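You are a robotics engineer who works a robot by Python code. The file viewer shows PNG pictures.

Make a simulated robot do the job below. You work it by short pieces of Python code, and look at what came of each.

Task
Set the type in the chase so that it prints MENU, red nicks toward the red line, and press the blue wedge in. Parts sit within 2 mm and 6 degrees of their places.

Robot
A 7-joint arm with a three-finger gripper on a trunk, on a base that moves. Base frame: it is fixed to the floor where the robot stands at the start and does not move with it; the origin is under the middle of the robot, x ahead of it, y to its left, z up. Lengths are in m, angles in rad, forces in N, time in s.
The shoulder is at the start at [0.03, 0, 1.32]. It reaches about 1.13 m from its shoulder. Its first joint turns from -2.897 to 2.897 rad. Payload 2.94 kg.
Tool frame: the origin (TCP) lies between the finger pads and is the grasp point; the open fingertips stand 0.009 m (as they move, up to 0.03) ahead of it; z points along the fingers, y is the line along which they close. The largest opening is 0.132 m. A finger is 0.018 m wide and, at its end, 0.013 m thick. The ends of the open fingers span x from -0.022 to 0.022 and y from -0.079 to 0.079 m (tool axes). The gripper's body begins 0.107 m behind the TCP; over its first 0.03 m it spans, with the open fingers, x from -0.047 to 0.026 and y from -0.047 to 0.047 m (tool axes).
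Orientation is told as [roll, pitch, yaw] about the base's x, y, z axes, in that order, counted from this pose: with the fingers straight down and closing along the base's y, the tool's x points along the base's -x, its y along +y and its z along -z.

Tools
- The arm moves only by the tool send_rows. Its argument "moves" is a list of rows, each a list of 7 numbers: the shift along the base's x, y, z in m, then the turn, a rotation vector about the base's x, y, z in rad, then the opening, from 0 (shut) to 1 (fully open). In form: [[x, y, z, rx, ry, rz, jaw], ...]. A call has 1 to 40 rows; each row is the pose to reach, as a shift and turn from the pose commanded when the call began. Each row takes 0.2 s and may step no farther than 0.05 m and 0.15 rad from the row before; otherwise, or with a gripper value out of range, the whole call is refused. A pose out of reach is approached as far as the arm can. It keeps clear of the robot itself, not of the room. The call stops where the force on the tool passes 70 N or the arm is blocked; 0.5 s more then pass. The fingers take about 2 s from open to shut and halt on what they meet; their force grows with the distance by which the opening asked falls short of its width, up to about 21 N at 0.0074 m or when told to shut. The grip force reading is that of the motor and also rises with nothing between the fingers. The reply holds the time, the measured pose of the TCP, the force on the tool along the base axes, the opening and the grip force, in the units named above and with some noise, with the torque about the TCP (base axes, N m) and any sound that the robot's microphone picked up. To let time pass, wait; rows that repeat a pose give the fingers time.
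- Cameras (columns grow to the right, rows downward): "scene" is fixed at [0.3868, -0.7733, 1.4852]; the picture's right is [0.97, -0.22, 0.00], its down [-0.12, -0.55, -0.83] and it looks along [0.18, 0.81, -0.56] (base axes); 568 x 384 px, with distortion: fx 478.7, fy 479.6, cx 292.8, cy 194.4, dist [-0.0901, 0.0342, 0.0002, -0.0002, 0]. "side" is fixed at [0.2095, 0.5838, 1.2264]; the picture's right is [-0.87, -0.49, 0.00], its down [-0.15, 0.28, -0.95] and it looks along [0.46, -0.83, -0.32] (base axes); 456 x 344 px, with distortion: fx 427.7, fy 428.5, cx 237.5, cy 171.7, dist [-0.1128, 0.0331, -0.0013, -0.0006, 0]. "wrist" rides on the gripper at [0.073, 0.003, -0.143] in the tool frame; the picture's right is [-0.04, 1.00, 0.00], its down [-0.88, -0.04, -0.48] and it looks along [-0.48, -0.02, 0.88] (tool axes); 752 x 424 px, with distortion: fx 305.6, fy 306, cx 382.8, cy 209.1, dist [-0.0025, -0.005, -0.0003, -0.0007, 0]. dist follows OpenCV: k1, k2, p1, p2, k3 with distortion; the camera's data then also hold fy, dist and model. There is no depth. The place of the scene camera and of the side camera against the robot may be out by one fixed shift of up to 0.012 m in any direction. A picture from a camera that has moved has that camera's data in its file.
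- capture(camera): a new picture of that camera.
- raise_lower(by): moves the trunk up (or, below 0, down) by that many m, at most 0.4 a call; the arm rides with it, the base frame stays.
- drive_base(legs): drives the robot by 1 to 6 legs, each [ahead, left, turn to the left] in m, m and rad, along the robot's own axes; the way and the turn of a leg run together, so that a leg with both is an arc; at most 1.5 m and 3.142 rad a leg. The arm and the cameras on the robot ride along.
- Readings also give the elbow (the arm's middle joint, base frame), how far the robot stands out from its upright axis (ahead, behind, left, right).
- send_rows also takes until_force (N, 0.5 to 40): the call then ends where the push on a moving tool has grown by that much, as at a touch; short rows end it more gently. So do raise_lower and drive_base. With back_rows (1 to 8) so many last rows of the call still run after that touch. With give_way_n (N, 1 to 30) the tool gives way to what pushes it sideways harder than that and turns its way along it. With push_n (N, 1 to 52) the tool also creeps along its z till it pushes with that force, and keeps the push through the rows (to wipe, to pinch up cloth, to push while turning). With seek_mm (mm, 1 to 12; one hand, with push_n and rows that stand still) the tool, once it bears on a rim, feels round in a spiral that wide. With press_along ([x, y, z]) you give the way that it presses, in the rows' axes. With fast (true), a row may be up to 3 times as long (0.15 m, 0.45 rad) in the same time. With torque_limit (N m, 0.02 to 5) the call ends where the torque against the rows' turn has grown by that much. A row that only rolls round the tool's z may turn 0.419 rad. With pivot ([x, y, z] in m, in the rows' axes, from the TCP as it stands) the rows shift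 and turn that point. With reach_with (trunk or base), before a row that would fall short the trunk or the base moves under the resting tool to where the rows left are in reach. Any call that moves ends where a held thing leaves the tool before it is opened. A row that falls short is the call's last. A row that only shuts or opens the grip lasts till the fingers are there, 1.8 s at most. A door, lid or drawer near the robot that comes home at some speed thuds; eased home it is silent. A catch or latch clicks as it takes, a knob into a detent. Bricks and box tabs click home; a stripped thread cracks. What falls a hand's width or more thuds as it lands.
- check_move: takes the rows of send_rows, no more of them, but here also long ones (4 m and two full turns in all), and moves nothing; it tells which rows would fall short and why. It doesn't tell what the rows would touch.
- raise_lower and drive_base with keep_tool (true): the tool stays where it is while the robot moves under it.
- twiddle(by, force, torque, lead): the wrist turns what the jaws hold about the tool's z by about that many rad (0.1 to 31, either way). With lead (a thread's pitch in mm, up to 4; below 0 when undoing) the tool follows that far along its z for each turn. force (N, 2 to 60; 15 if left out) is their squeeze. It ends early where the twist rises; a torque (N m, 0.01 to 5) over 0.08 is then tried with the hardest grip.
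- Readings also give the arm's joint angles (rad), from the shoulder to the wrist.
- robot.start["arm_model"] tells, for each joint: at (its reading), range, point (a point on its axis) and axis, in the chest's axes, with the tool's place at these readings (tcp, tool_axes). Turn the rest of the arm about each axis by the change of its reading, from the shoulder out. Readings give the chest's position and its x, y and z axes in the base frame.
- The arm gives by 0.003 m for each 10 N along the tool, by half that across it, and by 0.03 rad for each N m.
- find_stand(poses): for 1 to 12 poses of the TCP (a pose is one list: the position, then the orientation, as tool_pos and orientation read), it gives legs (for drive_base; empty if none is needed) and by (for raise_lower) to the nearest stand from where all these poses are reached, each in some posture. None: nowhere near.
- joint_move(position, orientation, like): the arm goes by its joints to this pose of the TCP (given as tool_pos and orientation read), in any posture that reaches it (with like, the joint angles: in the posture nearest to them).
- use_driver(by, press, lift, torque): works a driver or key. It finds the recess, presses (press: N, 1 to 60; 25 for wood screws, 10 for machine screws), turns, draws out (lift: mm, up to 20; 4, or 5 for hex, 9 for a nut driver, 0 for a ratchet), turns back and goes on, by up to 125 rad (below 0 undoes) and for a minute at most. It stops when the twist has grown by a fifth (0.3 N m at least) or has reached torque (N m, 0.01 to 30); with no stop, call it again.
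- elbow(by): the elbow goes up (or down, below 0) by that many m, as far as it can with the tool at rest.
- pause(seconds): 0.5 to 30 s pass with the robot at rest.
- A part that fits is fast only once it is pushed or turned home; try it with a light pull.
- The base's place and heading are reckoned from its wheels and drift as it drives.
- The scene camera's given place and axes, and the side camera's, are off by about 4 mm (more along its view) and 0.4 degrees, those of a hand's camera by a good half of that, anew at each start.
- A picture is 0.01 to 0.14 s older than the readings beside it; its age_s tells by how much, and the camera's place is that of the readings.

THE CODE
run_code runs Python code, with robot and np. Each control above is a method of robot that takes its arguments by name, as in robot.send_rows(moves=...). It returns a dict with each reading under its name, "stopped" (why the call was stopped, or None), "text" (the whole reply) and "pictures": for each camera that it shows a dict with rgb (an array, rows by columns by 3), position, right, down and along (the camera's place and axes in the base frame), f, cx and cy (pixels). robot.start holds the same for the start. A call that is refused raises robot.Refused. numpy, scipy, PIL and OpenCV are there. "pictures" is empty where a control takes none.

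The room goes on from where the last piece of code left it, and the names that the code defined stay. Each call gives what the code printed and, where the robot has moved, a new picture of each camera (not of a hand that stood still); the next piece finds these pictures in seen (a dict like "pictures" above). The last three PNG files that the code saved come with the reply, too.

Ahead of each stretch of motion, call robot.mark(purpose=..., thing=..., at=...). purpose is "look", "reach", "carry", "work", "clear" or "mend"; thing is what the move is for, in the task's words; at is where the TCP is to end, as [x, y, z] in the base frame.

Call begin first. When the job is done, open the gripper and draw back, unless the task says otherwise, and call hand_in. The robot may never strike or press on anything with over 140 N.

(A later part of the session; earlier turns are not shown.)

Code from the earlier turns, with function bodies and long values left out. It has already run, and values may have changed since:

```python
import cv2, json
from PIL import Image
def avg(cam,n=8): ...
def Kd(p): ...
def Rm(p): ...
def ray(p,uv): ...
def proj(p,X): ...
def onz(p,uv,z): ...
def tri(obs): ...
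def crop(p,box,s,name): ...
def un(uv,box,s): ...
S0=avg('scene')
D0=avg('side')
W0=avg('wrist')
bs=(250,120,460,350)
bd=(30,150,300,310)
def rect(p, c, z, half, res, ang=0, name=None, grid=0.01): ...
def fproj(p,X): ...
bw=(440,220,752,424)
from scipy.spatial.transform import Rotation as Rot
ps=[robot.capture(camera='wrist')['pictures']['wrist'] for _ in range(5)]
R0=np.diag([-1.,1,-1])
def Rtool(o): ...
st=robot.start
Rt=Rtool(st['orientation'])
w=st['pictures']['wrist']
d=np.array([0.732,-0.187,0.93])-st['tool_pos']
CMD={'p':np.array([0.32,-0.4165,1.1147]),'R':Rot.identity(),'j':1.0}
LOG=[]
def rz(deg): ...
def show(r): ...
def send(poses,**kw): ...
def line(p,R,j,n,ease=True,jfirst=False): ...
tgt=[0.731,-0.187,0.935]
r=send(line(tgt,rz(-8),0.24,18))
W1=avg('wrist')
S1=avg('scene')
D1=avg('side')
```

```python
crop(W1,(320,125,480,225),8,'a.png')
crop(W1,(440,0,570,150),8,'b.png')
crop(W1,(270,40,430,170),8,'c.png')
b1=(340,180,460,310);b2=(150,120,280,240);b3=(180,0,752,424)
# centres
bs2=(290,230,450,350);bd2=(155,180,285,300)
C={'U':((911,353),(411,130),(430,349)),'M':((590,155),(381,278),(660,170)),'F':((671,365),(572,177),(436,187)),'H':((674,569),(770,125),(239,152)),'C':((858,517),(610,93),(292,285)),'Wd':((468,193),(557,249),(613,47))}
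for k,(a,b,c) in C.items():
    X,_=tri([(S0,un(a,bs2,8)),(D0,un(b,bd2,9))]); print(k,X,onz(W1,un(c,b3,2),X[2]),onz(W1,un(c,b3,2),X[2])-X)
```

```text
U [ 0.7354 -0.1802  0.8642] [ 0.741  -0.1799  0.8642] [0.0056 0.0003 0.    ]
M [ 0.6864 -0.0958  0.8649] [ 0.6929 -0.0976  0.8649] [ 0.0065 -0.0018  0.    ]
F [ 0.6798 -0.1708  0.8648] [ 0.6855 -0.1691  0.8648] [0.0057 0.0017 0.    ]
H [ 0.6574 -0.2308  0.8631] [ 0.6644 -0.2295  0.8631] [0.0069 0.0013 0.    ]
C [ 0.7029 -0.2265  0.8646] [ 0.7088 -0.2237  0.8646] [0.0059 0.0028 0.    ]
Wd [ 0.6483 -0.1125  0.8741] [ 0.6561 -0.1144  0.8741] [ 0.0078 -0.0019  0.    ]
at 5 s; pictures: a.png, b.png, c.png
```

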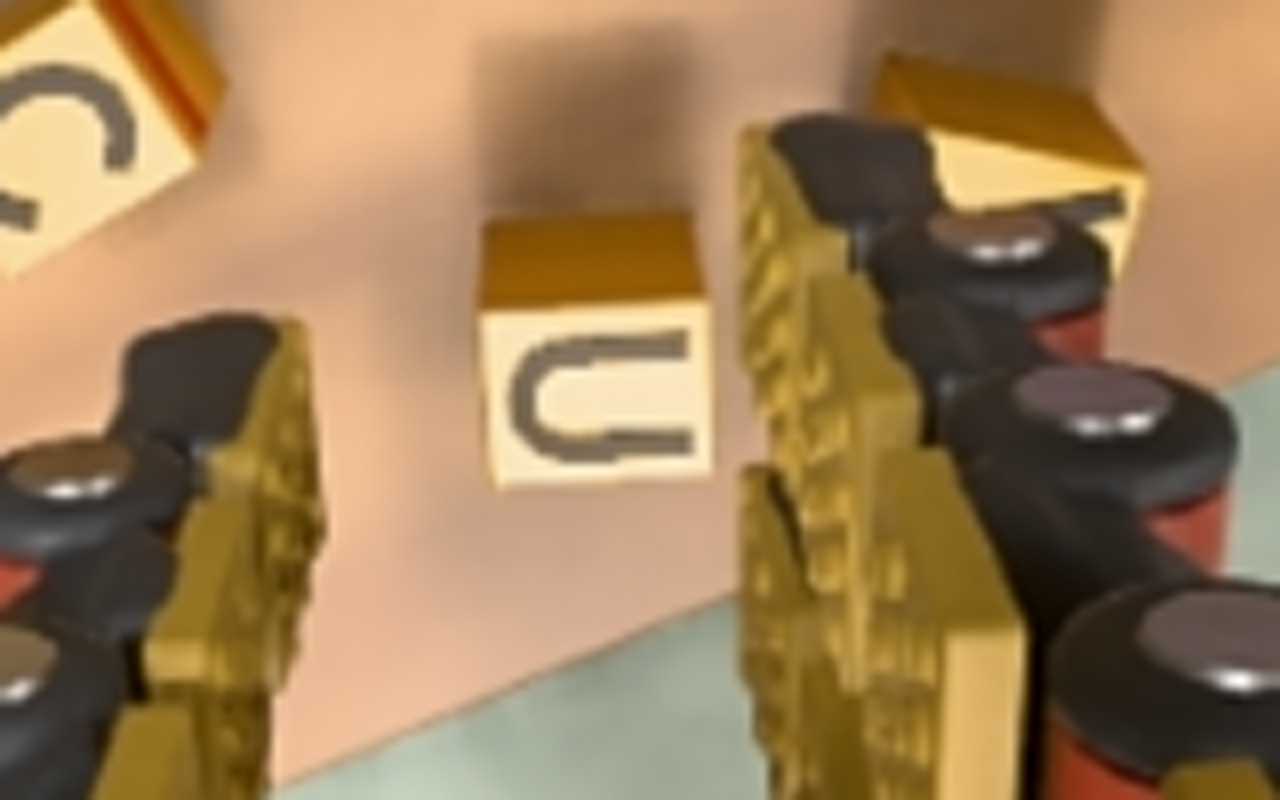

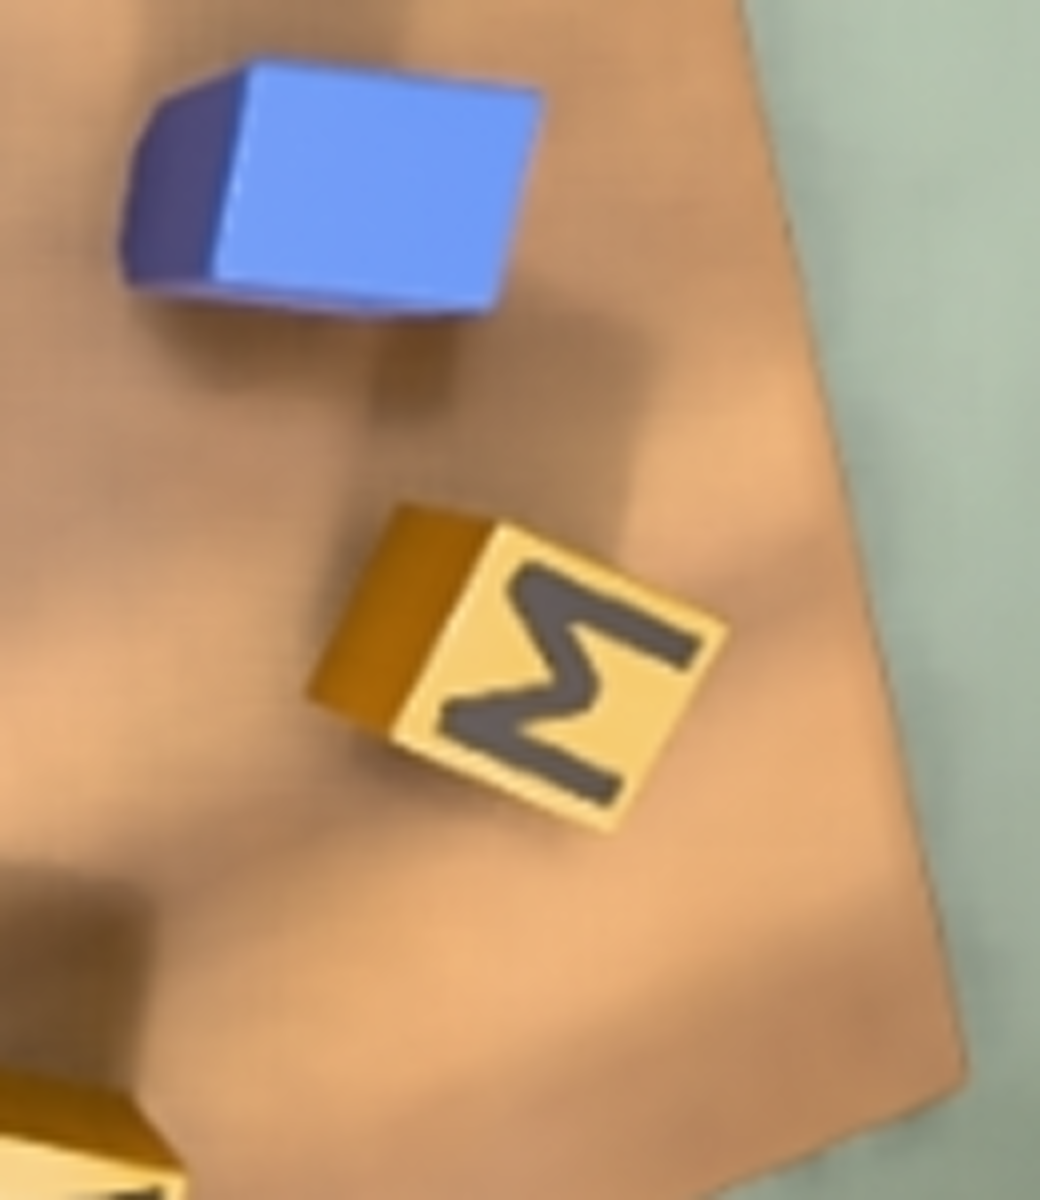

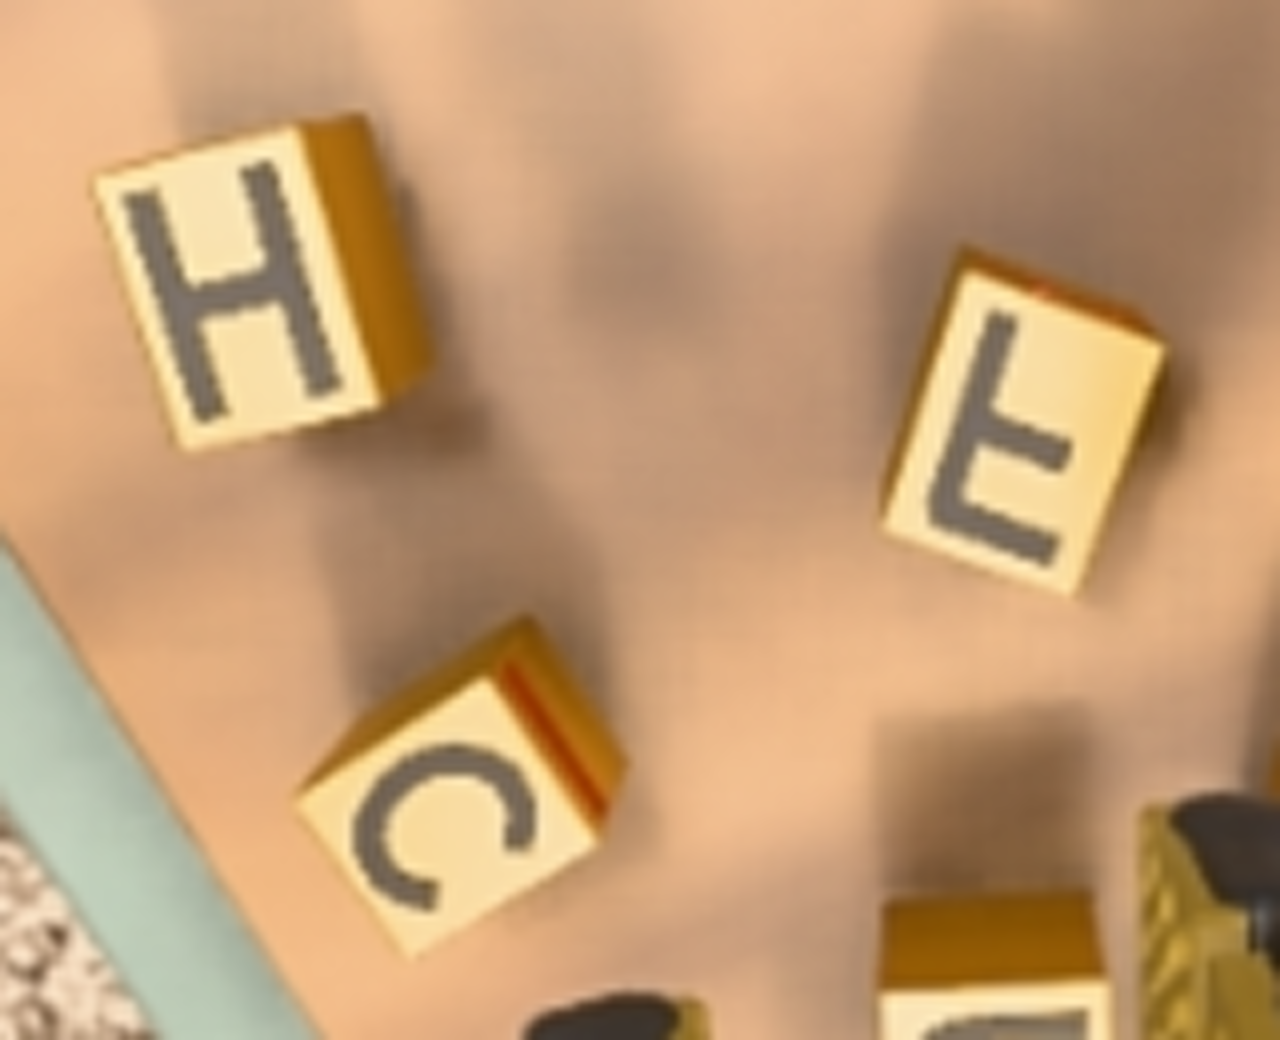

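```python
def toolcam(p,r):
    Rt=Rtool(r['orientation']); q=dict(p)
    q['position']=Rt.T@(p['position']-np.array(r['tool_pos']))
    q['right'],q['down'],q['along']=Rm(p)@Rt
    return q
r1=r
T1=toolcam(r1['pictures']['wrist'],r1);print(T1['position'],Rm(T1)); print(W1['position'],r1['pictures']['wrist']['position'],seen['wrist']['position'],W1['along'],seen['wrist']['along'])
bx=(320,125,480,225)
for uv,y in [((742,128),.01565),((742,467),.01565),((305,320),-.01565)]:
    for z in (0.02,0.025,0.03): print(onz(T1,un(uv,bx,8),z),end=' ')
    print()
crop(W0,(190,165,290,265),10,'a.png')
crop(W0,(490,135,600,265),9,'b.png')
print(tri([(S1,un((362,577),b1,8)),(W1,un((742,128),bx,8))]))
print(tri([(S1,un((468,698),b1,8)),(D1,un((532,432),b2,8))]))
```

```text
Traceback (most recent call last):
  File "code7", line 8, in <module>
    T1=toolcam(r1['pictures']['wrist'],r1);print(T1['position'],Rm(T1)); print(W1['position'],r1['pictures']['wrist']['position'],seen['wrist']['position'],W1['along'],seen['wrist']['along'])
               ~~~~~~~~~~~~~~^^^^^^^^^
KeyError: 'wrist'
at 5 s; pictures: none, as the robot has not moved
```

```python
T1=toolcam(W1,r1);print(T1['position'],Rm(T1)); print(W1['position'],seen['wrist']['position'],W1['along'],seen['wrist']['along'])
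bx=(320,125,480,225)
for uv,y in [((742,128),.01565),((742,467),.01565),((305,320),-.01565)]:
    for z in (0.02,0.025,0.03): print(onz(T1,un(uv,bx,8),z),end=' ')
    print()
crop(W0,(190,165,290,265),10,'a.png')
crop(W0,(490,135,600,265),9,'b.png')
print(tri([(S1,un((362,577),b1,8)),(W1,un((742,128),bx,8))]))
print(tri([(S1,un((468,698),b1,8)),(D1,un((532,432),b2,8))]))
```

```text
[ 0.0734  0.0043 -0.1424] [[-0.0407  0.9992 -0.0003]
 [-0.8789 -0.036  -0.4757]
 [-0.4753 -0.0191  0.8796]]
[ 0.6565 -0.1728  1.0752] [ 0.6565 -0.1728  1.0752] [ 0.4661 -0.0871 -0.8804] [ 0.4661 -0.0871 -0.8804]
[0.0269 0.0184 0.02  ] [0.0255 0.0188 0.025 ] [0.0241 0.0192 0.03  ] 
[0.0021 0.0185 0.02  ] [-0.0001  0.0189  0.025 ] [-0.0023  0.0194  0.03  ] 
[ 0.0145 -0.0121  0.02  ] [ 0.0127 -0.0126  0.025 ] [ 0.0109 -0.0131  0.03  ] 
(array([ 0.701 , -0.1652,  0.9129]), [0.0029304407463429413, 0.00293044074634282])
(array([ 0.7072, -0.2062,  0.9109]), [0.0005978475337035098, 0.0005978475337032127])
at 5 s; pictures: a.png, b.png
```

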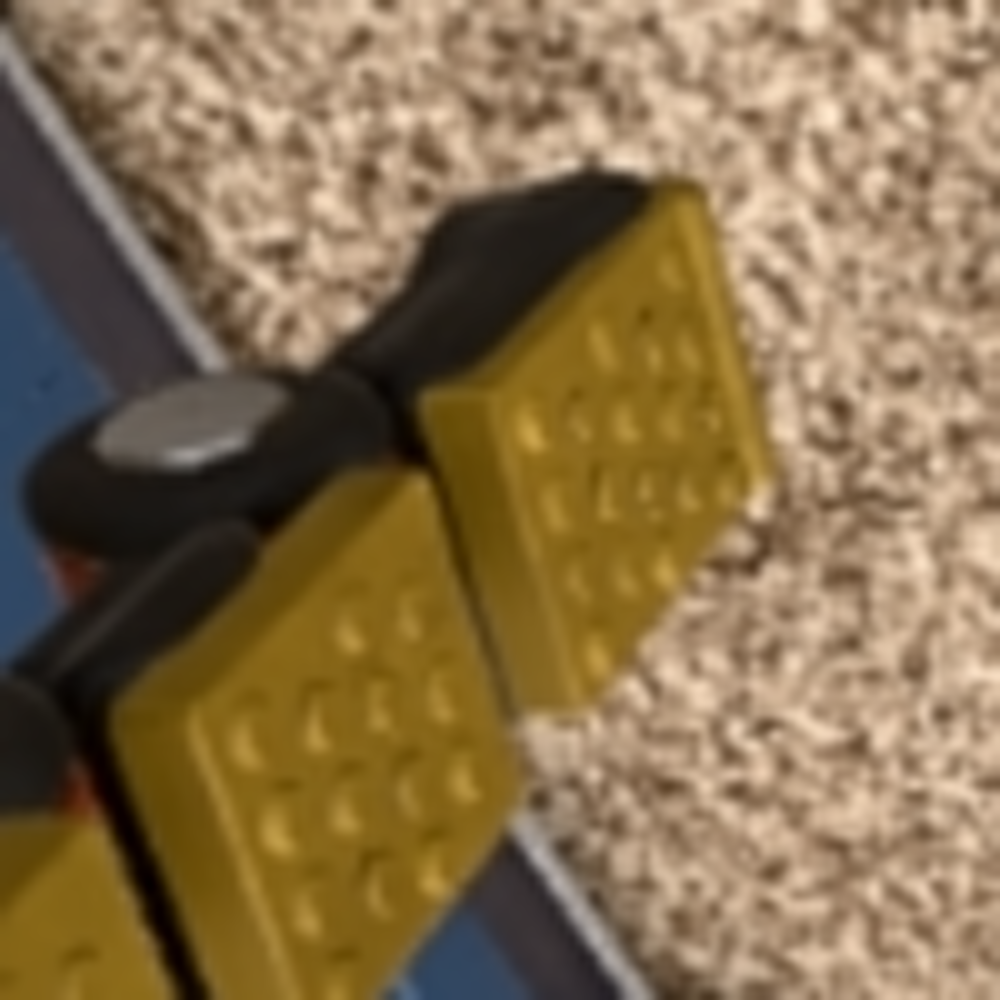

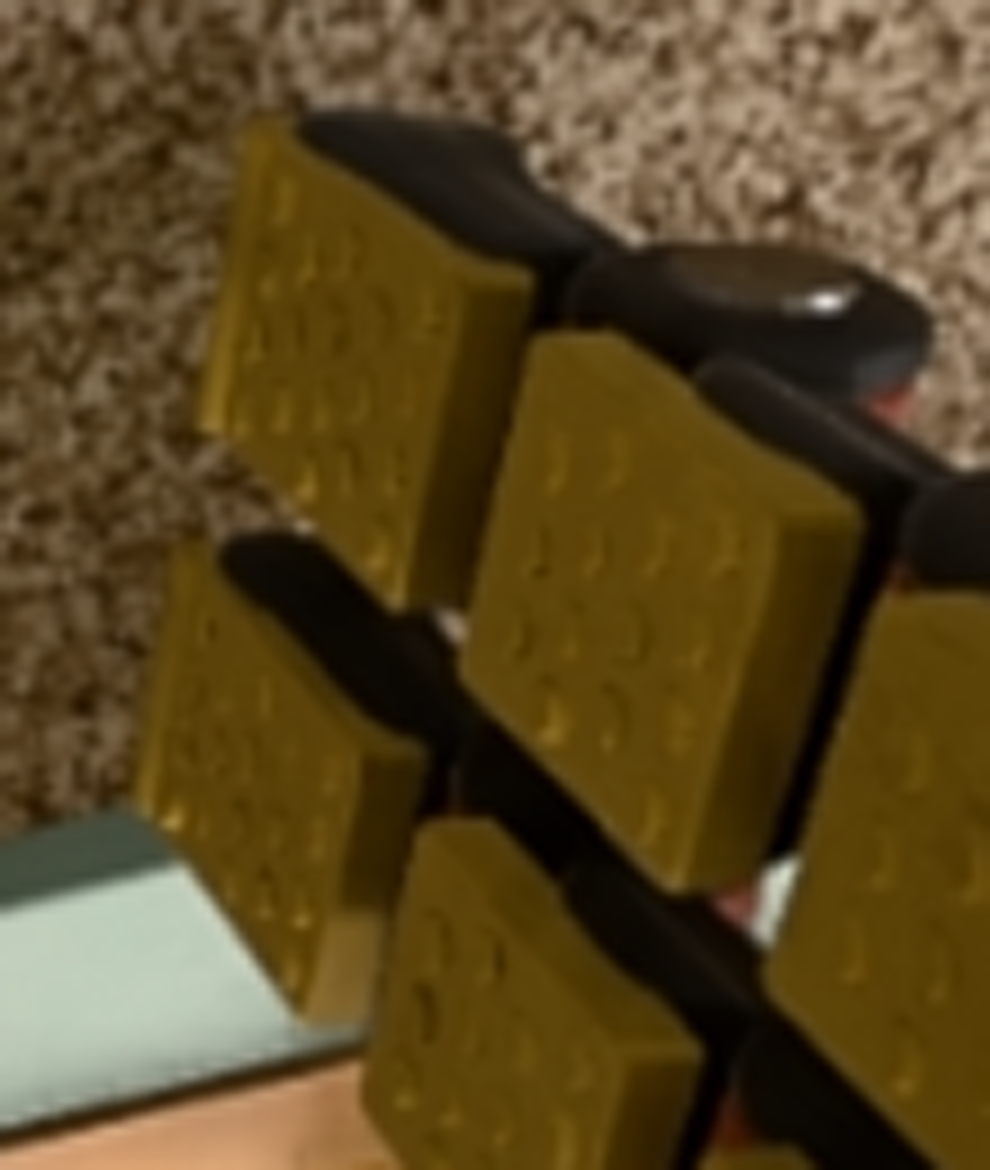

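```python
from scipy.optimize import least_squares
T0=toolcam(W0,robot.start)
MP=np.array([0.0733,0.0034,-0.1427]); MR=Rm({k:(T0[k]+T1[k])/2 for k in('right','down','along')})
def toolpose(p):  # tool pose implied by a wrist picture's camera data
    Rt=Rm(p).T@MR; return p['position']-Rt@MP,Rt
PAR={};PRI={}
def par(n,v,s): PAR[n]=np.array(v,float).ravel().copy(); PRI[n]=(np.array(v,float).ravel().copy(),np.ones(len(PAR[n]))*np.array(s,float))
par('mount',np.zeros(6),[.003]*3+[.004]*3); par('shift',np.zeros(3),.007)
par('scene',np.zeros(6),[.004]*3+[.007]*3); par('side',np.zeros(6),[.004]*3+[.007]*3)
VIEW={}
def addview(n,p): VIEW[n]=(p,*toolpose(p)); par('tp'+n,np.zeros(6),[.0005]*3+[.0015]*3)
def tp(n,Q=None):
    Q=Q or PAR; _,t,R=VIEW[n]; d=Q['tp'+n]; return t+d[:3],Rot.from_rotvec(d[3:]).as_matrix()@R
def mk(p,pos,R):
    q=dict(p);q['position']=pos;q['right'],q['down'],q['along']=R;return q
def cam(n,Q=None,img=None):
    Q=Q or PAR
    if n in('scene','side'):
        p=S0 if n=='scene' else D0; d=Q[n]
        q=mk(p,p['position']+d[:3]+Q['shift'],Rm(p)@Rot.from_rotvec(d[3:]).as_matrix().T)
    else:
        m=Q['mount']; mp=MP+m[:3]; mr=MR@Rot.from_rotvec(m[3:]).as_matrix().T
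        if n=='tool': q=mk(W0,mp,mr)
        else:
            t,R=tp(n,Q); q=mk(VIEW[n][0],t+R@mp,mr@R.T)
    if img is not None: q['rgb']=img['rgb']
    return q
addview('0',W0);addview('1',W1)
par('zb',0.83,.02);par('dim',[.018,.022,.03],.003);par('wdim',[.013,.022,.04],.003);par('ztip',.029,.002)
for k,v in {'U':(.738,-.183,-98),'M':(.69,-.098,62),'F':(.683,-.172,153),'H':(.66,-.233,180),'C':(.706,-.228,115),'Wd':(.652,-.115,75),'E':(.612,-.119,115),'N':(.605,-.175,-86),'A':(.729,-.139,65)}.items():
    par(k,[v[0],v[1],np.radians(v[2])],[.02,.02,.3])
def pc(k,a,b,top=1):  # a: +1 at the nick side, b: +1 to the left of the nick's direction
    def f(Q):
        x,y,t=Q[k];w,d,h=Q['wdim' if k=='Wd' else 'dim'];c,s=np.cos(t),np.sin(t)
        return np.array([x+a*d/2*c-b*w/2*s,y+a*d/2*s+b*w/2*c,Q['zb'][0]+h*top])
    return f
OBS=[]
def ob(v,f,uv,s=0.5): OBS.append((v,f,np.array(uv,float),s))
bA=(320,125,480,225);bB=(440,0,570,150);bC=(270,40,430,170)
def auto(v,k,pts,box,s,top=1,sig=.4):
    c=cam(v); cs=[(1,1),(1,-1),(-1,-1),(-1,1)]
    uv=np.array([un(q,box,s) for q in pts]); pr=fproj(c,np.array([pc(k,a,b,top)(PAR) for a,b in cs]))
    if len(pts)==4: pr+=uv.mean(0)-pr.mean(0)
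    for q in uv:
        i=np.argmin(np.linalg.norm(pr-q,axis=1)); ob(v,pc(k,*cs[i],top),q,sig)
auto('1','U',[(478,311),(711,298),(712,475),(496,489)],bA,8)
auto('1','M',[(499,520),(731,626),(611,833),(390,737)],bB,8)
auto('1','Wd',[(251,58),(544,92),(496,308),(213,278)],bB,8)
auto('1','H',[(91,178),(301,124),(383,405),(184,453)],bC,8)
auto('1','F',[(967,268),(1169,347),(1074,599),(881,528)],bC,8)
auto('1','C',[(487,677),(601,843),(410,958),(294,802)],bC,8)
ob('1',pc('U',1,-1,0),un((485,220),bA,8),.6);ob('1',pc('U',-1,-1,0),un((692,209),bA,8),.6)
ob('1',pc('M',-1,1,0),un((402,502),bB,8),.6);ob('1',pc('M',-1,-1,0),un((305,694),bB,8),.6)
ob('1',pc('A',-1,1,0),un((889,51),bA,8),.6);ob('1',pc('A',1,1,0),un((1086,94),bA,8),.6);ob('1',pc('A',1,1,1),un((1148,174),bA,8),.6)
C.update({'E':((318,260),(712,317),None),'N':((357,425),(855,240),None),'A':((815,248),(348,185),None)})
for k,(a,b,c) in C.items():
    ob('scene',pc(k,0,0),un(a,bs2,8),.4);ob('side',pc(k,0,0),un(b,bd2,9),.5)
for k,q in {'N':(370,238),'U':(301,455),'H':(216,338),'C':(214,408),'F':(345,370),'A':(387,440)}.items(): ob('0',pc(k,0,0),un(q,bw,4),.6)
par('board',[.675,-.168,np.radians(16.3),.1,.1],[.02,.02,.1,.01,.01])
def bc(a,b):
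    def f(Q):
        x,y,t,hx,hy=Q['board'];c,s=np.cos(t),np.sin(t);return np.array([x+a*hx*c-b*hy*s,y+a*hx*s+b*hy*c,Q['zb'][0]])
    return f
for (a,b),q in {(-1,1):(44,338),(1,1):(696,86),(1,-1):(1213,568),(-1,-1):(508,912)}.items(): ob('scene',bc(a,b),un(q,bs2,8),.6)
for (a,b),q in {(-1,1):(922,527),(1,1):(78,432),(-1,-1):(1060,195)}.items(): ob('side',bc(a,b),un(q,bd2,9),.6)
ob('1',bc(1,1),un((970,1080),bB,8),.6);ob('0',bc(-1,-1),un((82,198),bw,4),.6);ob('0',bc(1,-1),un((160,484),bw,4),.6)
# fingertips
fx=lambda x,y,z=None:(lambda Q:np.array([x,y,Q['ztip'][0] if z is None else z]))
for q,x in [((703,183),.009),((778,478),-.009)]: ob('tool',fx(x,-.066,.009),un(q,(190,165),10),.8)
for q,x in [((247,120),.022),((199,430),.004),((176,542),-.004),((134,806),-.022)]: ob('tool',fx(x,.066,.009),un(q,(490,135),9),.8)
for q,x,y in [((742,128),.022,.01565),((742,467),-.004,.01565),((305,320),.009,-.01565)]: ob('tool',fx(x,y),un(q,bA,8),.6)
def fw(n,g): 
    def f(Q): t,R=tp(n,Q); return t+R@g(Q)
    return f
ob('scene',fw('1',fx(.013,.01565)),un((399,578),b1,8),.7)
ob('side',fw('1',fx(0,-.01565)),un((498,435),b2,8),.9)
ob('scene',fw('0',fx(-.013,.066,.009)),un((477,435),(60,180),5),.9)
def solve(verbose=True,free=None):
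    names=free or list(PAR); sz=np.cumsum([0]+[len(PAR[n]) for n in names])
    def unp(x):
        Q=dict(PAR);Q.update({n:x[sz[i]:sz[i+1]] for i,n in enumerate(names)});return Q
    vs=sorted({o[0] for o in OBS}); G={v:[o for o in OBS if o[0]==v] for v in vs}
    def res(x,det=False):
        Q=unp(x);out=[]
        for v in vs:
            e=fproj(cam(v,Q),np.array([o[1](Q) for o in G[v]]))-np.array([o[2] for o in G[v]])
            e=np.array([ei if len(o)<5 else o[4]*(ei@o[4]) for ei,o in zip(e,G[v])])
            if det: print(v,len(e),'rms',np.sqrt((e**2).sum(1).mean()).round(2),'max',np.abs(e).max().round(2))
            out.append((e/np.array([o[3] for o in G[v]])[:,None]).ravel())
        out+=[(Q[n]-PRI[n][0])/PRI[n][1] for n in names]
        return np.concatenate(out)
    s=least_squares(res,np.concatenate([PAR[n] for n in names]),x_scale=np.concatenate([PRI[n][1] for n in names]),loss='soft_l1',f_scale=2,max_nfev=25)
    PAR.update(unp(s.x)); sd=np.sqrt(np.diag(np.linalg.inv(s.jac.T@s.jac)))
    if verbose:
        res(s.x,True)
        for i,n in enumerate(names): print(n,PAR[n],'+-',sd[sz[i]:sz[i+1]])
solve()
```

```text
0 8 rms 0.31 max 0.53
1 32 rms 0.34 max 0.74
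scene 15 rms 0.26 max 0.4
side 13 rms 0.48 max 1.22
tool 9 rms 0.46 max 0.67
mount [-0.0027 -0.0022  0.004   0.0006 -0.0021 -0.0001] +- [0.0004 0.0005 0.0004 0.0025 0.0023 0.0017]
shift [ 0.0059 -0.0012 -0.0075] +- [0.0035 0.0034 0.0037]
scene [ 0.0015 -0.0016 -0.0011 -0.0018 -0.0023 -0.0017] +- [0.0034 0.0035 0.0034 0.0034 0.0035 0.0031]
side [ 0.0003  0.0012 -0.0011 -0.0004  0.0034  0.0031] +- [0.0035 0.0036 0.0035 0.004  0.0045 0.0038]
tp0 [ 0.      0.0002  0.0002  0.0004 -0.0005  0.0004] +- [0.0005 0.0005 0.0005 0.0015 0.0014 0.0014]
tp1 [-0.0001 -0.0002 -0.0001 -0.0004  0.0003  0.    ] +- [0.0005 0.0005 0.0005 0.0015 0.0015 0.0014]
zb [0.8236] +- [0.0012]
dim [0.0177 0.0216 0.0288] +- [0.0001 0.0002 0.0005]
wdim [0.0137 0.0214 0.039 ] +- [0.0002 0.0003 0.0009]
ztip [0.0302] +- [0.0007]
U [ 0.7465 -0.1832 -1.6809] +- [0.0007 0.0006 0.0116]
M [ 0.6969 -0.0978  1.0274] +- [0.0006 0.0007 0.0092]
F [ 0.69   -0.1723  2.6266] +- [0.0006 0.0006 0.0097]
H [ 0.6676 -0.234   3.1801] +- [0.0006 0.0006 0.0095]
C [ 0.7135 -0.2288  1.9404] +- [0.0006 0.0006 0.0109]
Wd [ 0.6585 -0.1151  1.3084] +- [0.0006 0.0007 0.0085]
E [ 0.6195 -0.1195  2.0071] +- [0.0009 0.0012 0.3   ]
N [ 0.6122 -0.1757 -1.501 ] +- [0.0008 0.0009 0.3   ]
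A [ 0.7383 -0.1434  1.1926] +- [0.0008 0.0007 0.0266]
board [ 0.6791 -0.1691  0.2802  0.0999  0.0996] +- [0.0008 0.0008 0.0041 0.0005 0.0005]
at 5 s; pictures: none, as the robot has not moved
```

```python
OFF=np.array(r1['tool_pos'])-CMD['p']; OFF=(OFF+tp('1')[0]-CMD['p'])/2; print(OFF)
u=PAR['U']; yawU=np.degrees(u[2])+180
robot.mark(purpose='reach',thing='type U',at=[u[0],u[1],0.8705])
r2=send(line(np.array([u[0],u[1],0.893])-OFF,rz(yawU),0.24,13,ease=False))
W2=avg('wrist');S2=avg('scene');D2=avg('side');addview('2',W2)
def box_edges(k,Q=None):
    Q=Q or PAR; cs=[(1,1),(1,-1),(-1,-1),(-1,1)];E=[]
    for i in range(4):
        a,b=cs[i],cs[(i+1)%4]
        E+=[(pc(k,*a,1)(Q),pc(k,*b,1)(Q)),(pc(k,*a,0)(Q),pc(k,*b,0)(Q)),(pc(k,*a,0)(Q),pc(k,*a,1)(Q))]
    return E
def overlay(c,edges,box,s,name,col=(0,255,255)):
    im=crop(c,box,s,None).copy()
    for a,b in edges:
        q=(fproj(c,np.array([a,b]))-box[:2]+.5)*s-.5
        if np.abs(q).max()<1e4: cv2.line(im,tuple((q[0]*16).astype(int).tolist()),tuple((q[1]*16).astype(int).tolist()),col,1,cv2.LINE_AA,4)
    Image.fromarray(im).save(name)
overlay(cam('2'),sum([box_edges(k) for k in 'U M F H C A Wd E N'.split()],[]),(300,40,752,340),3,'a.png')
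print(tp('2')[0]-CMD['p'])
```

```text
[-0.0027 -0.0002 -0.0025]
stopped None | t 7.6 pos [0.748, -0.1843, 0.8925] ori(deg) [-0.11  0.17 83.59] F [0.2, 0.2, 0.7] T [-0.01, -0.03, 0.03] gap 0.0313 grip 0.0
[-0.0024  0.0004 -0.0025]
at 8 s; pictures: scene, wrist, side, a.png
```

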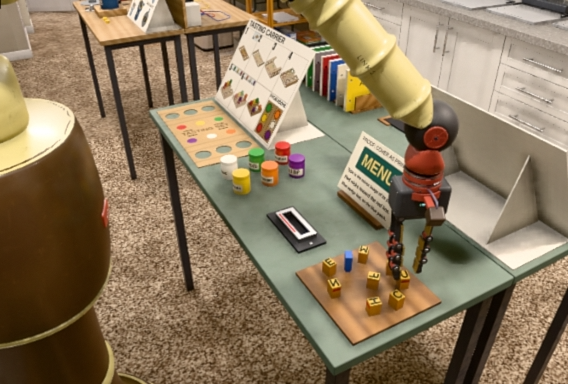

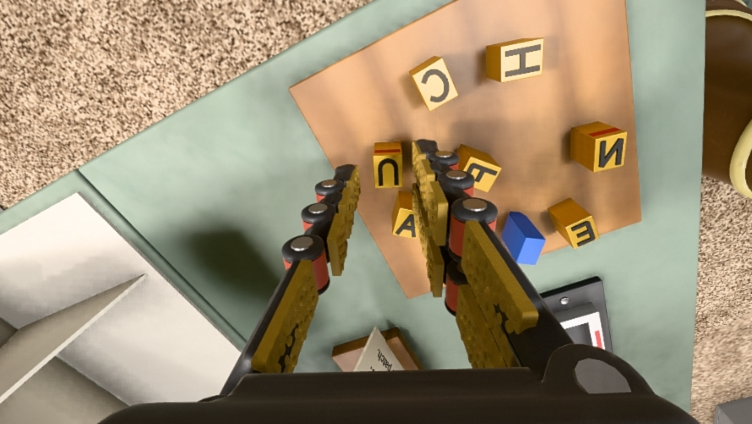

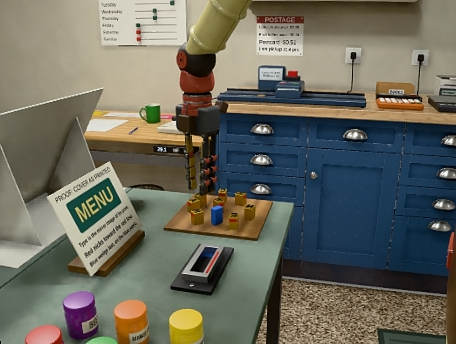

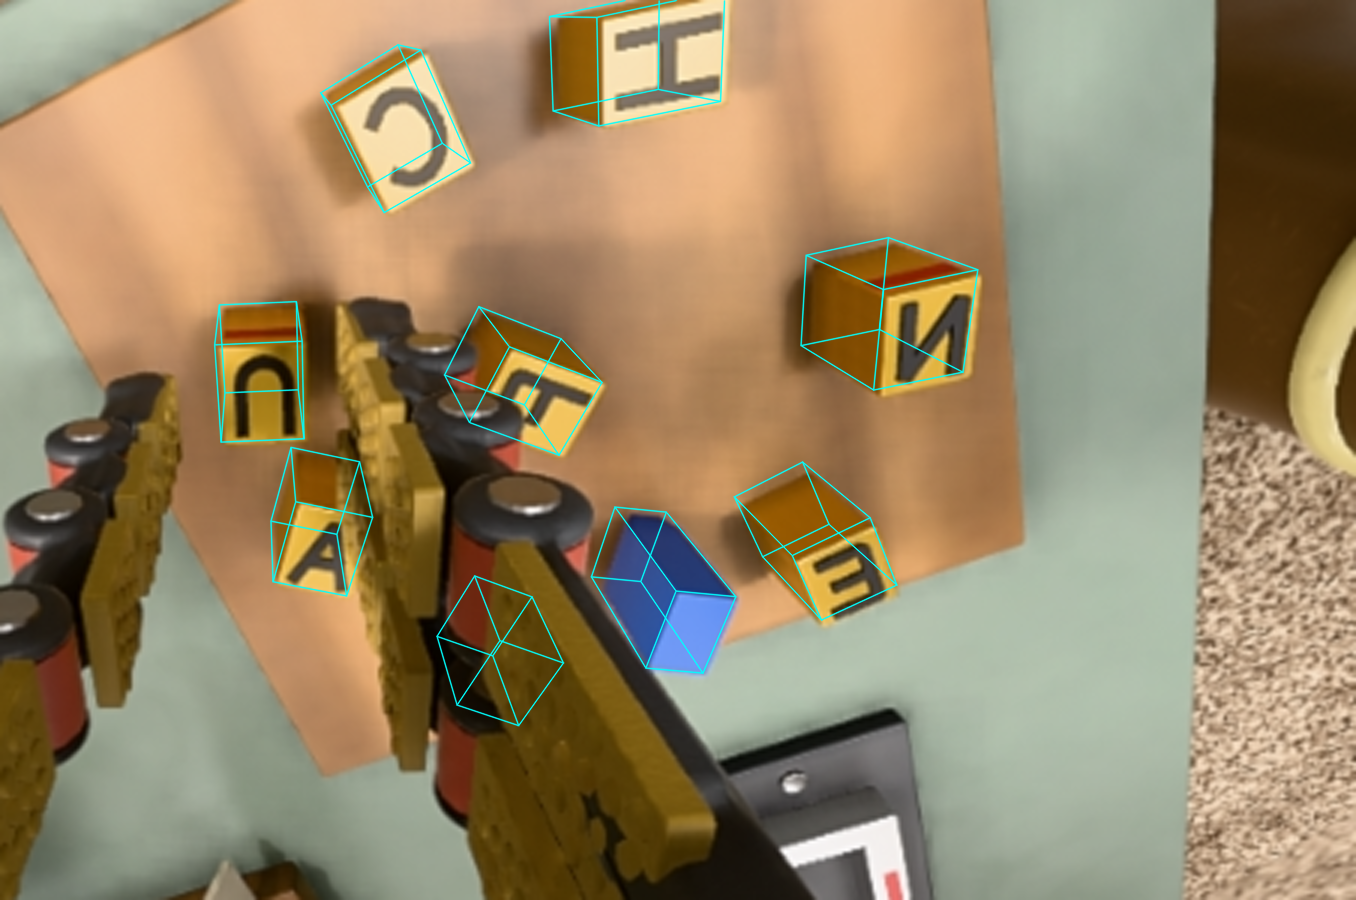

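```python
from scipy.ndimage import map_coordinates,gaussian_filter1d
FM=np.zeros((424,752),np.uint8)
cv2.fillPoly(FM,[np.array([(362,162),(333,162),(312,182),(298,205),(279,245),(283,272),(215,385),(90,424),(700,424),(640,372),(580,340),(552,342),(500,235),(500,200),(478,172),(460,150),(438,137),(410,137),(410,230),(430,300),(465,372),(298,372),(345,278),(364,195)])],1)
def edge_obs(v,img,fa,fb,mask=None,rng=2.5,ts=(.25,.75),sig=.3,tag=None,minmag=6):
    c=cam(v); a,b=fproj(c,np.array([fa(PAR),fb(PAR)])); L=np.linalg.norm(b-a)
    if L<6: return
    d=(b-a)/L; n=np.array([-d[1],d[0]]); I=img['rgb'].astype(float)
    for t in ts:
        f=(lambda Q,t=t:fa(Q)*(1-t)+fb(Q)*t); f.tag=tag or v
        m=fproj(c,f(PAR))[0]; hl=min(L*.3/len(ts),6)
        ss=np.arange(-rng-1,rng+1.01,.1); ll=np.linspace(-hl,hl,9)
        pts=m+ss[:,None,None]*n+ll[None,:,None]*d
        if pts.min()<1 or pts[...,0].max()>I.shape[1]-2 or pts[...,1].max()>I.shape[0]-2: continue
        if mask is not None and mask[pts[...,1].astype(int),pts[...,0].astype(int)].any(): continue
        pr=np.stack([map_coordinates(I[...,ch],[pts[...,1],pts[...,0]],order=1).mean(1) for ch in range(3)],1)
        g=np.linalg.norm(gaussian_filter1d(pr,5,axis=0,order=1),axis=1)[10:-10]*10; i=g.argmax()
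        if i in(0,len(g)-1) or g[i]<minmag: continue
        OBS.append((v,f,m+ss[10+i]*n,sig,n))
def piece_obs(v,k,mask=FM,rng=2.5,img=None):
    img=img or VIEW[v][0]; cs=[(1,1),(1,-1),(-1,-1),(-1,1)]; c=cam(v); ctr=pc(k,0,0)(PAR)
    vis=[]
    for i in range(4):
        m=(pc(k,*cs[i])(PAR)+pc(k,*cs[(i+1)%4])(PAR))/2; nn=(m-ctr)/np.linalg.norm(m-ctr); w=c['position']-m; vis.append(nn@w/np.linalg.norm(w))
    for i in range(4):
        a,b=cs[i],cs[(i+1)%4]
        if vis[i]<0 or vis[i]>.1: edge_obs(v,img,pc(k,*a),pc(k,*b),mask,rng,tag=(v,k))
        if k!='Wd':
            if vis[i]>.15: edge_obs(v,img,pc(k,*a,0),pc(k,*b,0),mask,rng,sig=.5,tag=(v,k))
            if min(vis[i],vis[i-1])<0 and max(vis[i],vis[i-1])>.15: edge_obs(v,img,pc(k,*a,0),pc(k,*a,1),mask,rng,sig=.5,tag=(v,k))
def drop(tag): OBS[:]=[o for o in OBS if getattr(o[1],'tag',None)!=tag]
bb=(300,40,752,340)
auto('2','N',[(886,293),(982,274),(971,376),(881,396)],bb,3,sig=.8)
auto('2','E',[(794,557),(872,520),(899,593),(824,626)],bb,3,sig=.8)
ob('2',bc(-1,1),un((1025,543),bb,3),.8)
solve(False)
for it in range(2):
    for v,ks in {'1':'U M F H C Wd','2':'U F H C Wd E N A'}.items():
        for k in ks.split(): drop((v,k)); piece_obs(v,k,rng=1.3)
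    solve(it==1)
overlay(cam('2'),sum([box_edges(k) for k in 'U M F H C A Wd E N'.split()],[]),(350,110,650,290),5,'a.png')
t,R=tp('2');print('U in tool',R.T@(pc('U',0,0)(PAR)-t),t,Rot.from_matrix(R@R0).as_euler('xyz',degrees=True),np.degrees(PAR['U'][2])+180)
crop(W2,(520,265,630,360),10,'b.png')
```

```text
0 8 rms 0.47 max 0.81
1 90 rms 0.25 max 0.72
2 86 rms 0.37 max 1.55
scene 15 rms 0.31 max 0.5
side 13 rms 0.58 max 1.15
tool 9 rms 0.55 max 0.84
mount [-0.0025 -0.002   0.0039  0.0022 -0.0026 -0.0009] +- [0.0003 0.0004 0.0004 0.0018 0.0017 0.0016]
shift [ 0.0069 -0.002  -0.0085] +- [0.0035 0.0034 0.0036]
scene [ 0.0011 -0.001  -0.0009 -0.0002 -0.001  -0.002 ] +- [0.0034 0.0034 0.0034 0.0032 0.0032 0.003 ]
side [ 0.0009  0.0004 -0.0015 -0.0012  0.0034  0.0023] +- [0.0035 0.0035 0.0035 0.0041 0.0046 0.0037]
tp0 [ 0.0001  0.0003  0.0002  0.0007 -0.0005  0.0006] +- [0.0005 0.0005 0.0005 0.0015 0.0013 0.0014]
tp1 [-0.0004  0.     -0.     -0.0005  0.0003  0.0001] +- [0.0004 0.0004 0.0004 0.0014 0.0014 0.0012]
zb [0.8249] +- [0.0009]
dim [0.0176 0.0215 0.0279] +- [0.0001 0.0001 0.0002]
wdim [0.0138 0.0214 0.0375] +- [0.0001 0.0001 0.0004]
ztip [0.0303] +- [0.0007]
U [ 0.746  -0.1831 -1.6821] +- [0.0004 0.0004 0.008 ]
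M [ 0.6964 -0.098   1.028 ] +- [0.0004 0.0005 0.0072]
F [ 0.6896 -0.1723  2.6305] +- [0.0004 0.0004 0.0081]
H [ 0.6673 -0.2341  3.1817] +- [0.0004 0.0004 0.0069]
C [ 0.7131 -0.2287  1.9374] +- [0.0004 0.0004 0.008 ]
Wd [ 0.6581 -0.115   1.3089] +- [0.0004 0.0005 0.0071]
E [ 0.6193 -0.1185  1.9876] +- [0.0005 0.0005 0.0115]
N [ 0.6116 -0.175  -1.4717] +- [0.0005 0.0004 0.0107]
A [ 0.7378 -0.1434  1.1982] +- [0.0005 0.0005 0.0173]
board [ 0.6785 -0.1694  0.2782  0.0993  0.0996] +- [0.0006 0.0006 0.0032 0.0004 0.0004]
tp2 [ 0.0002 -0.0003 -0.0002 -0.0001 -0.0006  0.0003] +- [0.0004 0.0004 0.0004 0.0014 0.0014 0.0012]
U in tool [0.0003 0.0013 0.0401] [ 0.7471 -0.1829  0.8929] [-0.2546  0.1148 83.4657] 83.62349410032738
at 8 s; pictures: a.png, b.png
```

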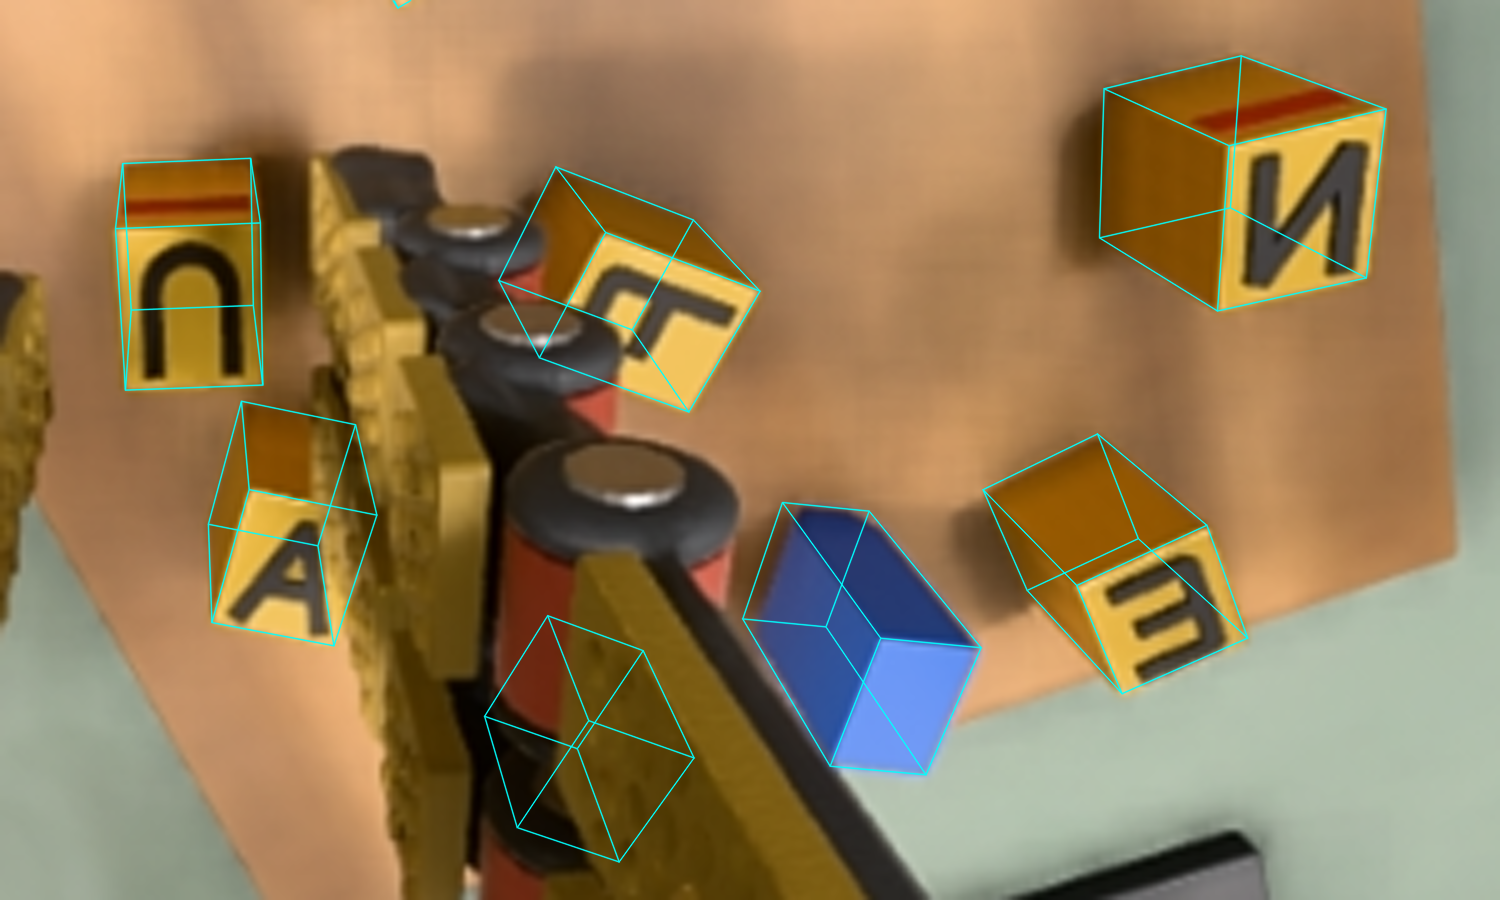

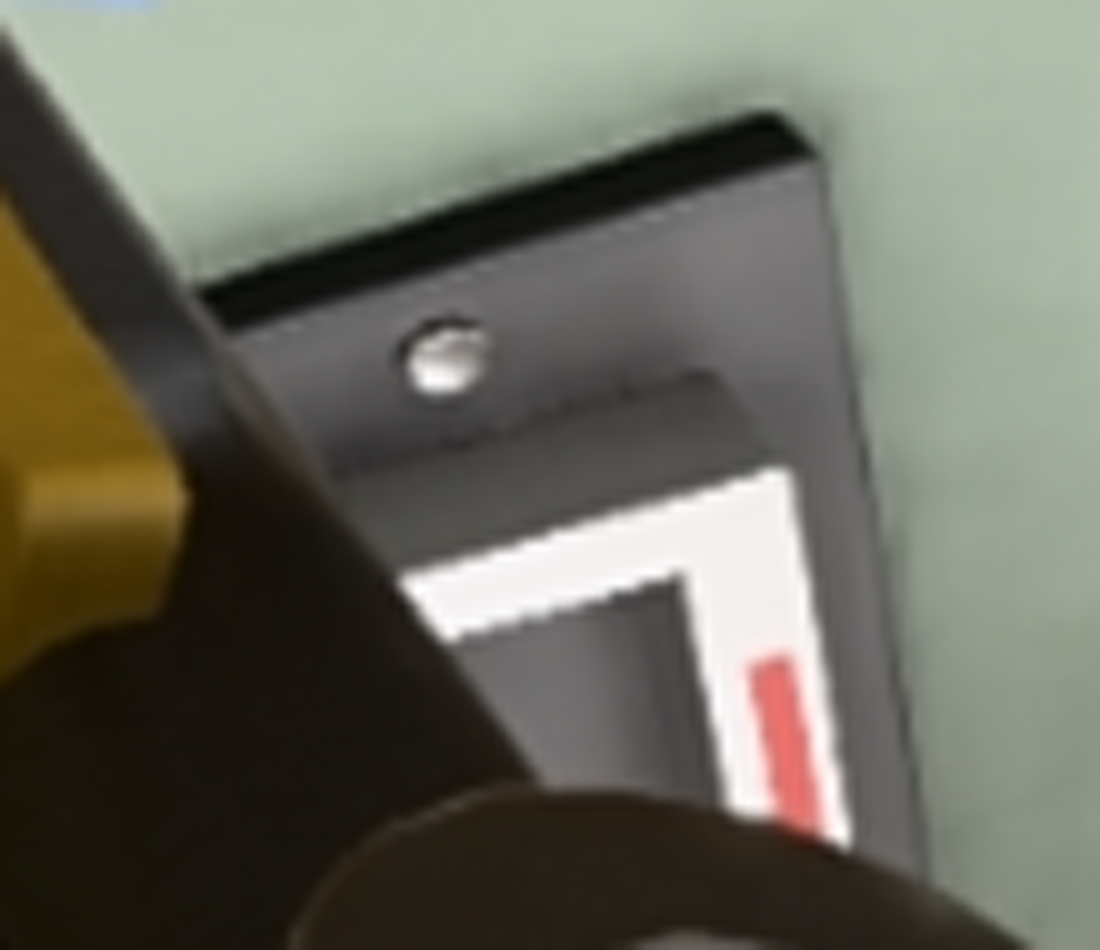

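```python
par('ch',[.589,.04,np.radians(16.2)],[.02,.02,.1]);par('cho',[.022,.054],.004);par('chi',[.0115,.0435],.003);par('chz',[.838,.826],.01);par('pl',[.033,.072],.01)
def chp(a,b,kind='cho',lev=0):
    def f(Q):
        x,y,t=Q['ch'];hx,hy=Q[kind];c,s=np.cos(t),np.sin(t);return np.array([x+a*hx*c-b*hy*s,y+a*hx*s+b*hy*c,Q['chz'][lev]])
    return f
bs3=(255,195)
for (a,b),q in {(-1,1):(245,215),(1,1):(455,140),(1,-1):(745,460),(-1,-1):(527,540)}.items(): ob('scene',chp(a,b),un(q,bs3,12),.8)
for (a,b),q in {(-1,1):(322,222),(1,1):(430,185),(1,-1):(668,438),(-1,-1):(552,482)}.items(): ob('scene',chp(a,b,'chi'),un(q,bs3,12),.8)
for (a,b),q in {(-1,1):(137,232),(1,-1):(860,555),(-1,-1):(523,678)}.items(): ob('scene',chp(a,b,'pl',1),un(q,bs3,12),.8)
for (a,b),q in {(-1,1):(478,872),(1,1):(241,845),(1,-1):(415,573),(-1,-1):(625,594)}.items(): ob('side',chp(a,b),un(q,bd2,9),.8)
for (a,b),q in {(-1,1):(435,834),(1,1):(311,820),(1,-1):(452,598),(-1,-1):(566,609)}.items(): ob('side',chp(a,b,'chi'),un(q,bd2,9),.8)
for (a,b),q in {(-1,1):(510,1005),(1,1):(139,955),(-1,-1):(712,610)}.items(): ob('side',chp(a,b,'pl',1),un(q,bd2,9),.8)
for f,q in [(chp(-1,-1),(791,464)),(chp(-1,-1,'chi'),(684,570)),(chp(-1,-1,'cho',1),(712,368)),(chp(-1,-1,'pl',1),(820,152))]: ob('2',f,un(q,(520,265),10),.5)
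solve(False)
for k in 'ch cho chi chz pl zb dim'.split(): print(k,PAR[k])
```

```text
ch [0.5886 0.0383 0.2837]
cho [0.0225 0.0535]
chi [0.0121 0.0439]
chz [0.8376 0.8254]
pl [0.0346 0.0754]
zb [0.8249]
dim [0.0176 0.0215 0.0279]
at 8 s; pictures: none, as the robot has not moved
```

```python
t,R=tp('2');OFF=t-CMD['p']; u=PAR['U']
g=np.array([u[0],u[1],0.8721])
robot.mark(purpose='reach',thing='type U',at=g.tolist())
ps=line(g-OFF,CMD['R'],0.24,5)
ps+=[(ps[-1][0],ps[-1][1],0.1)]
r3=send(ps)
W3=avg('wrist');addview('3',W3)
overlay(cam('3'),sum([box_edges(k) for k in 'U F C A'.split()],[]),(320,90,520,250),6,'a.png')
```

```text
stopped None | t 9.9 pos [0.7461, -0.1858, 0.8744] ori(deg) [-0.11 -0.06 83.71] F [0.0, 1.1, 0.7] T [-0.01, 0.02, -0.01] gap 0.0178 grip 12.1
at 10 s; pictures: scene, wrist, side, a.png
```

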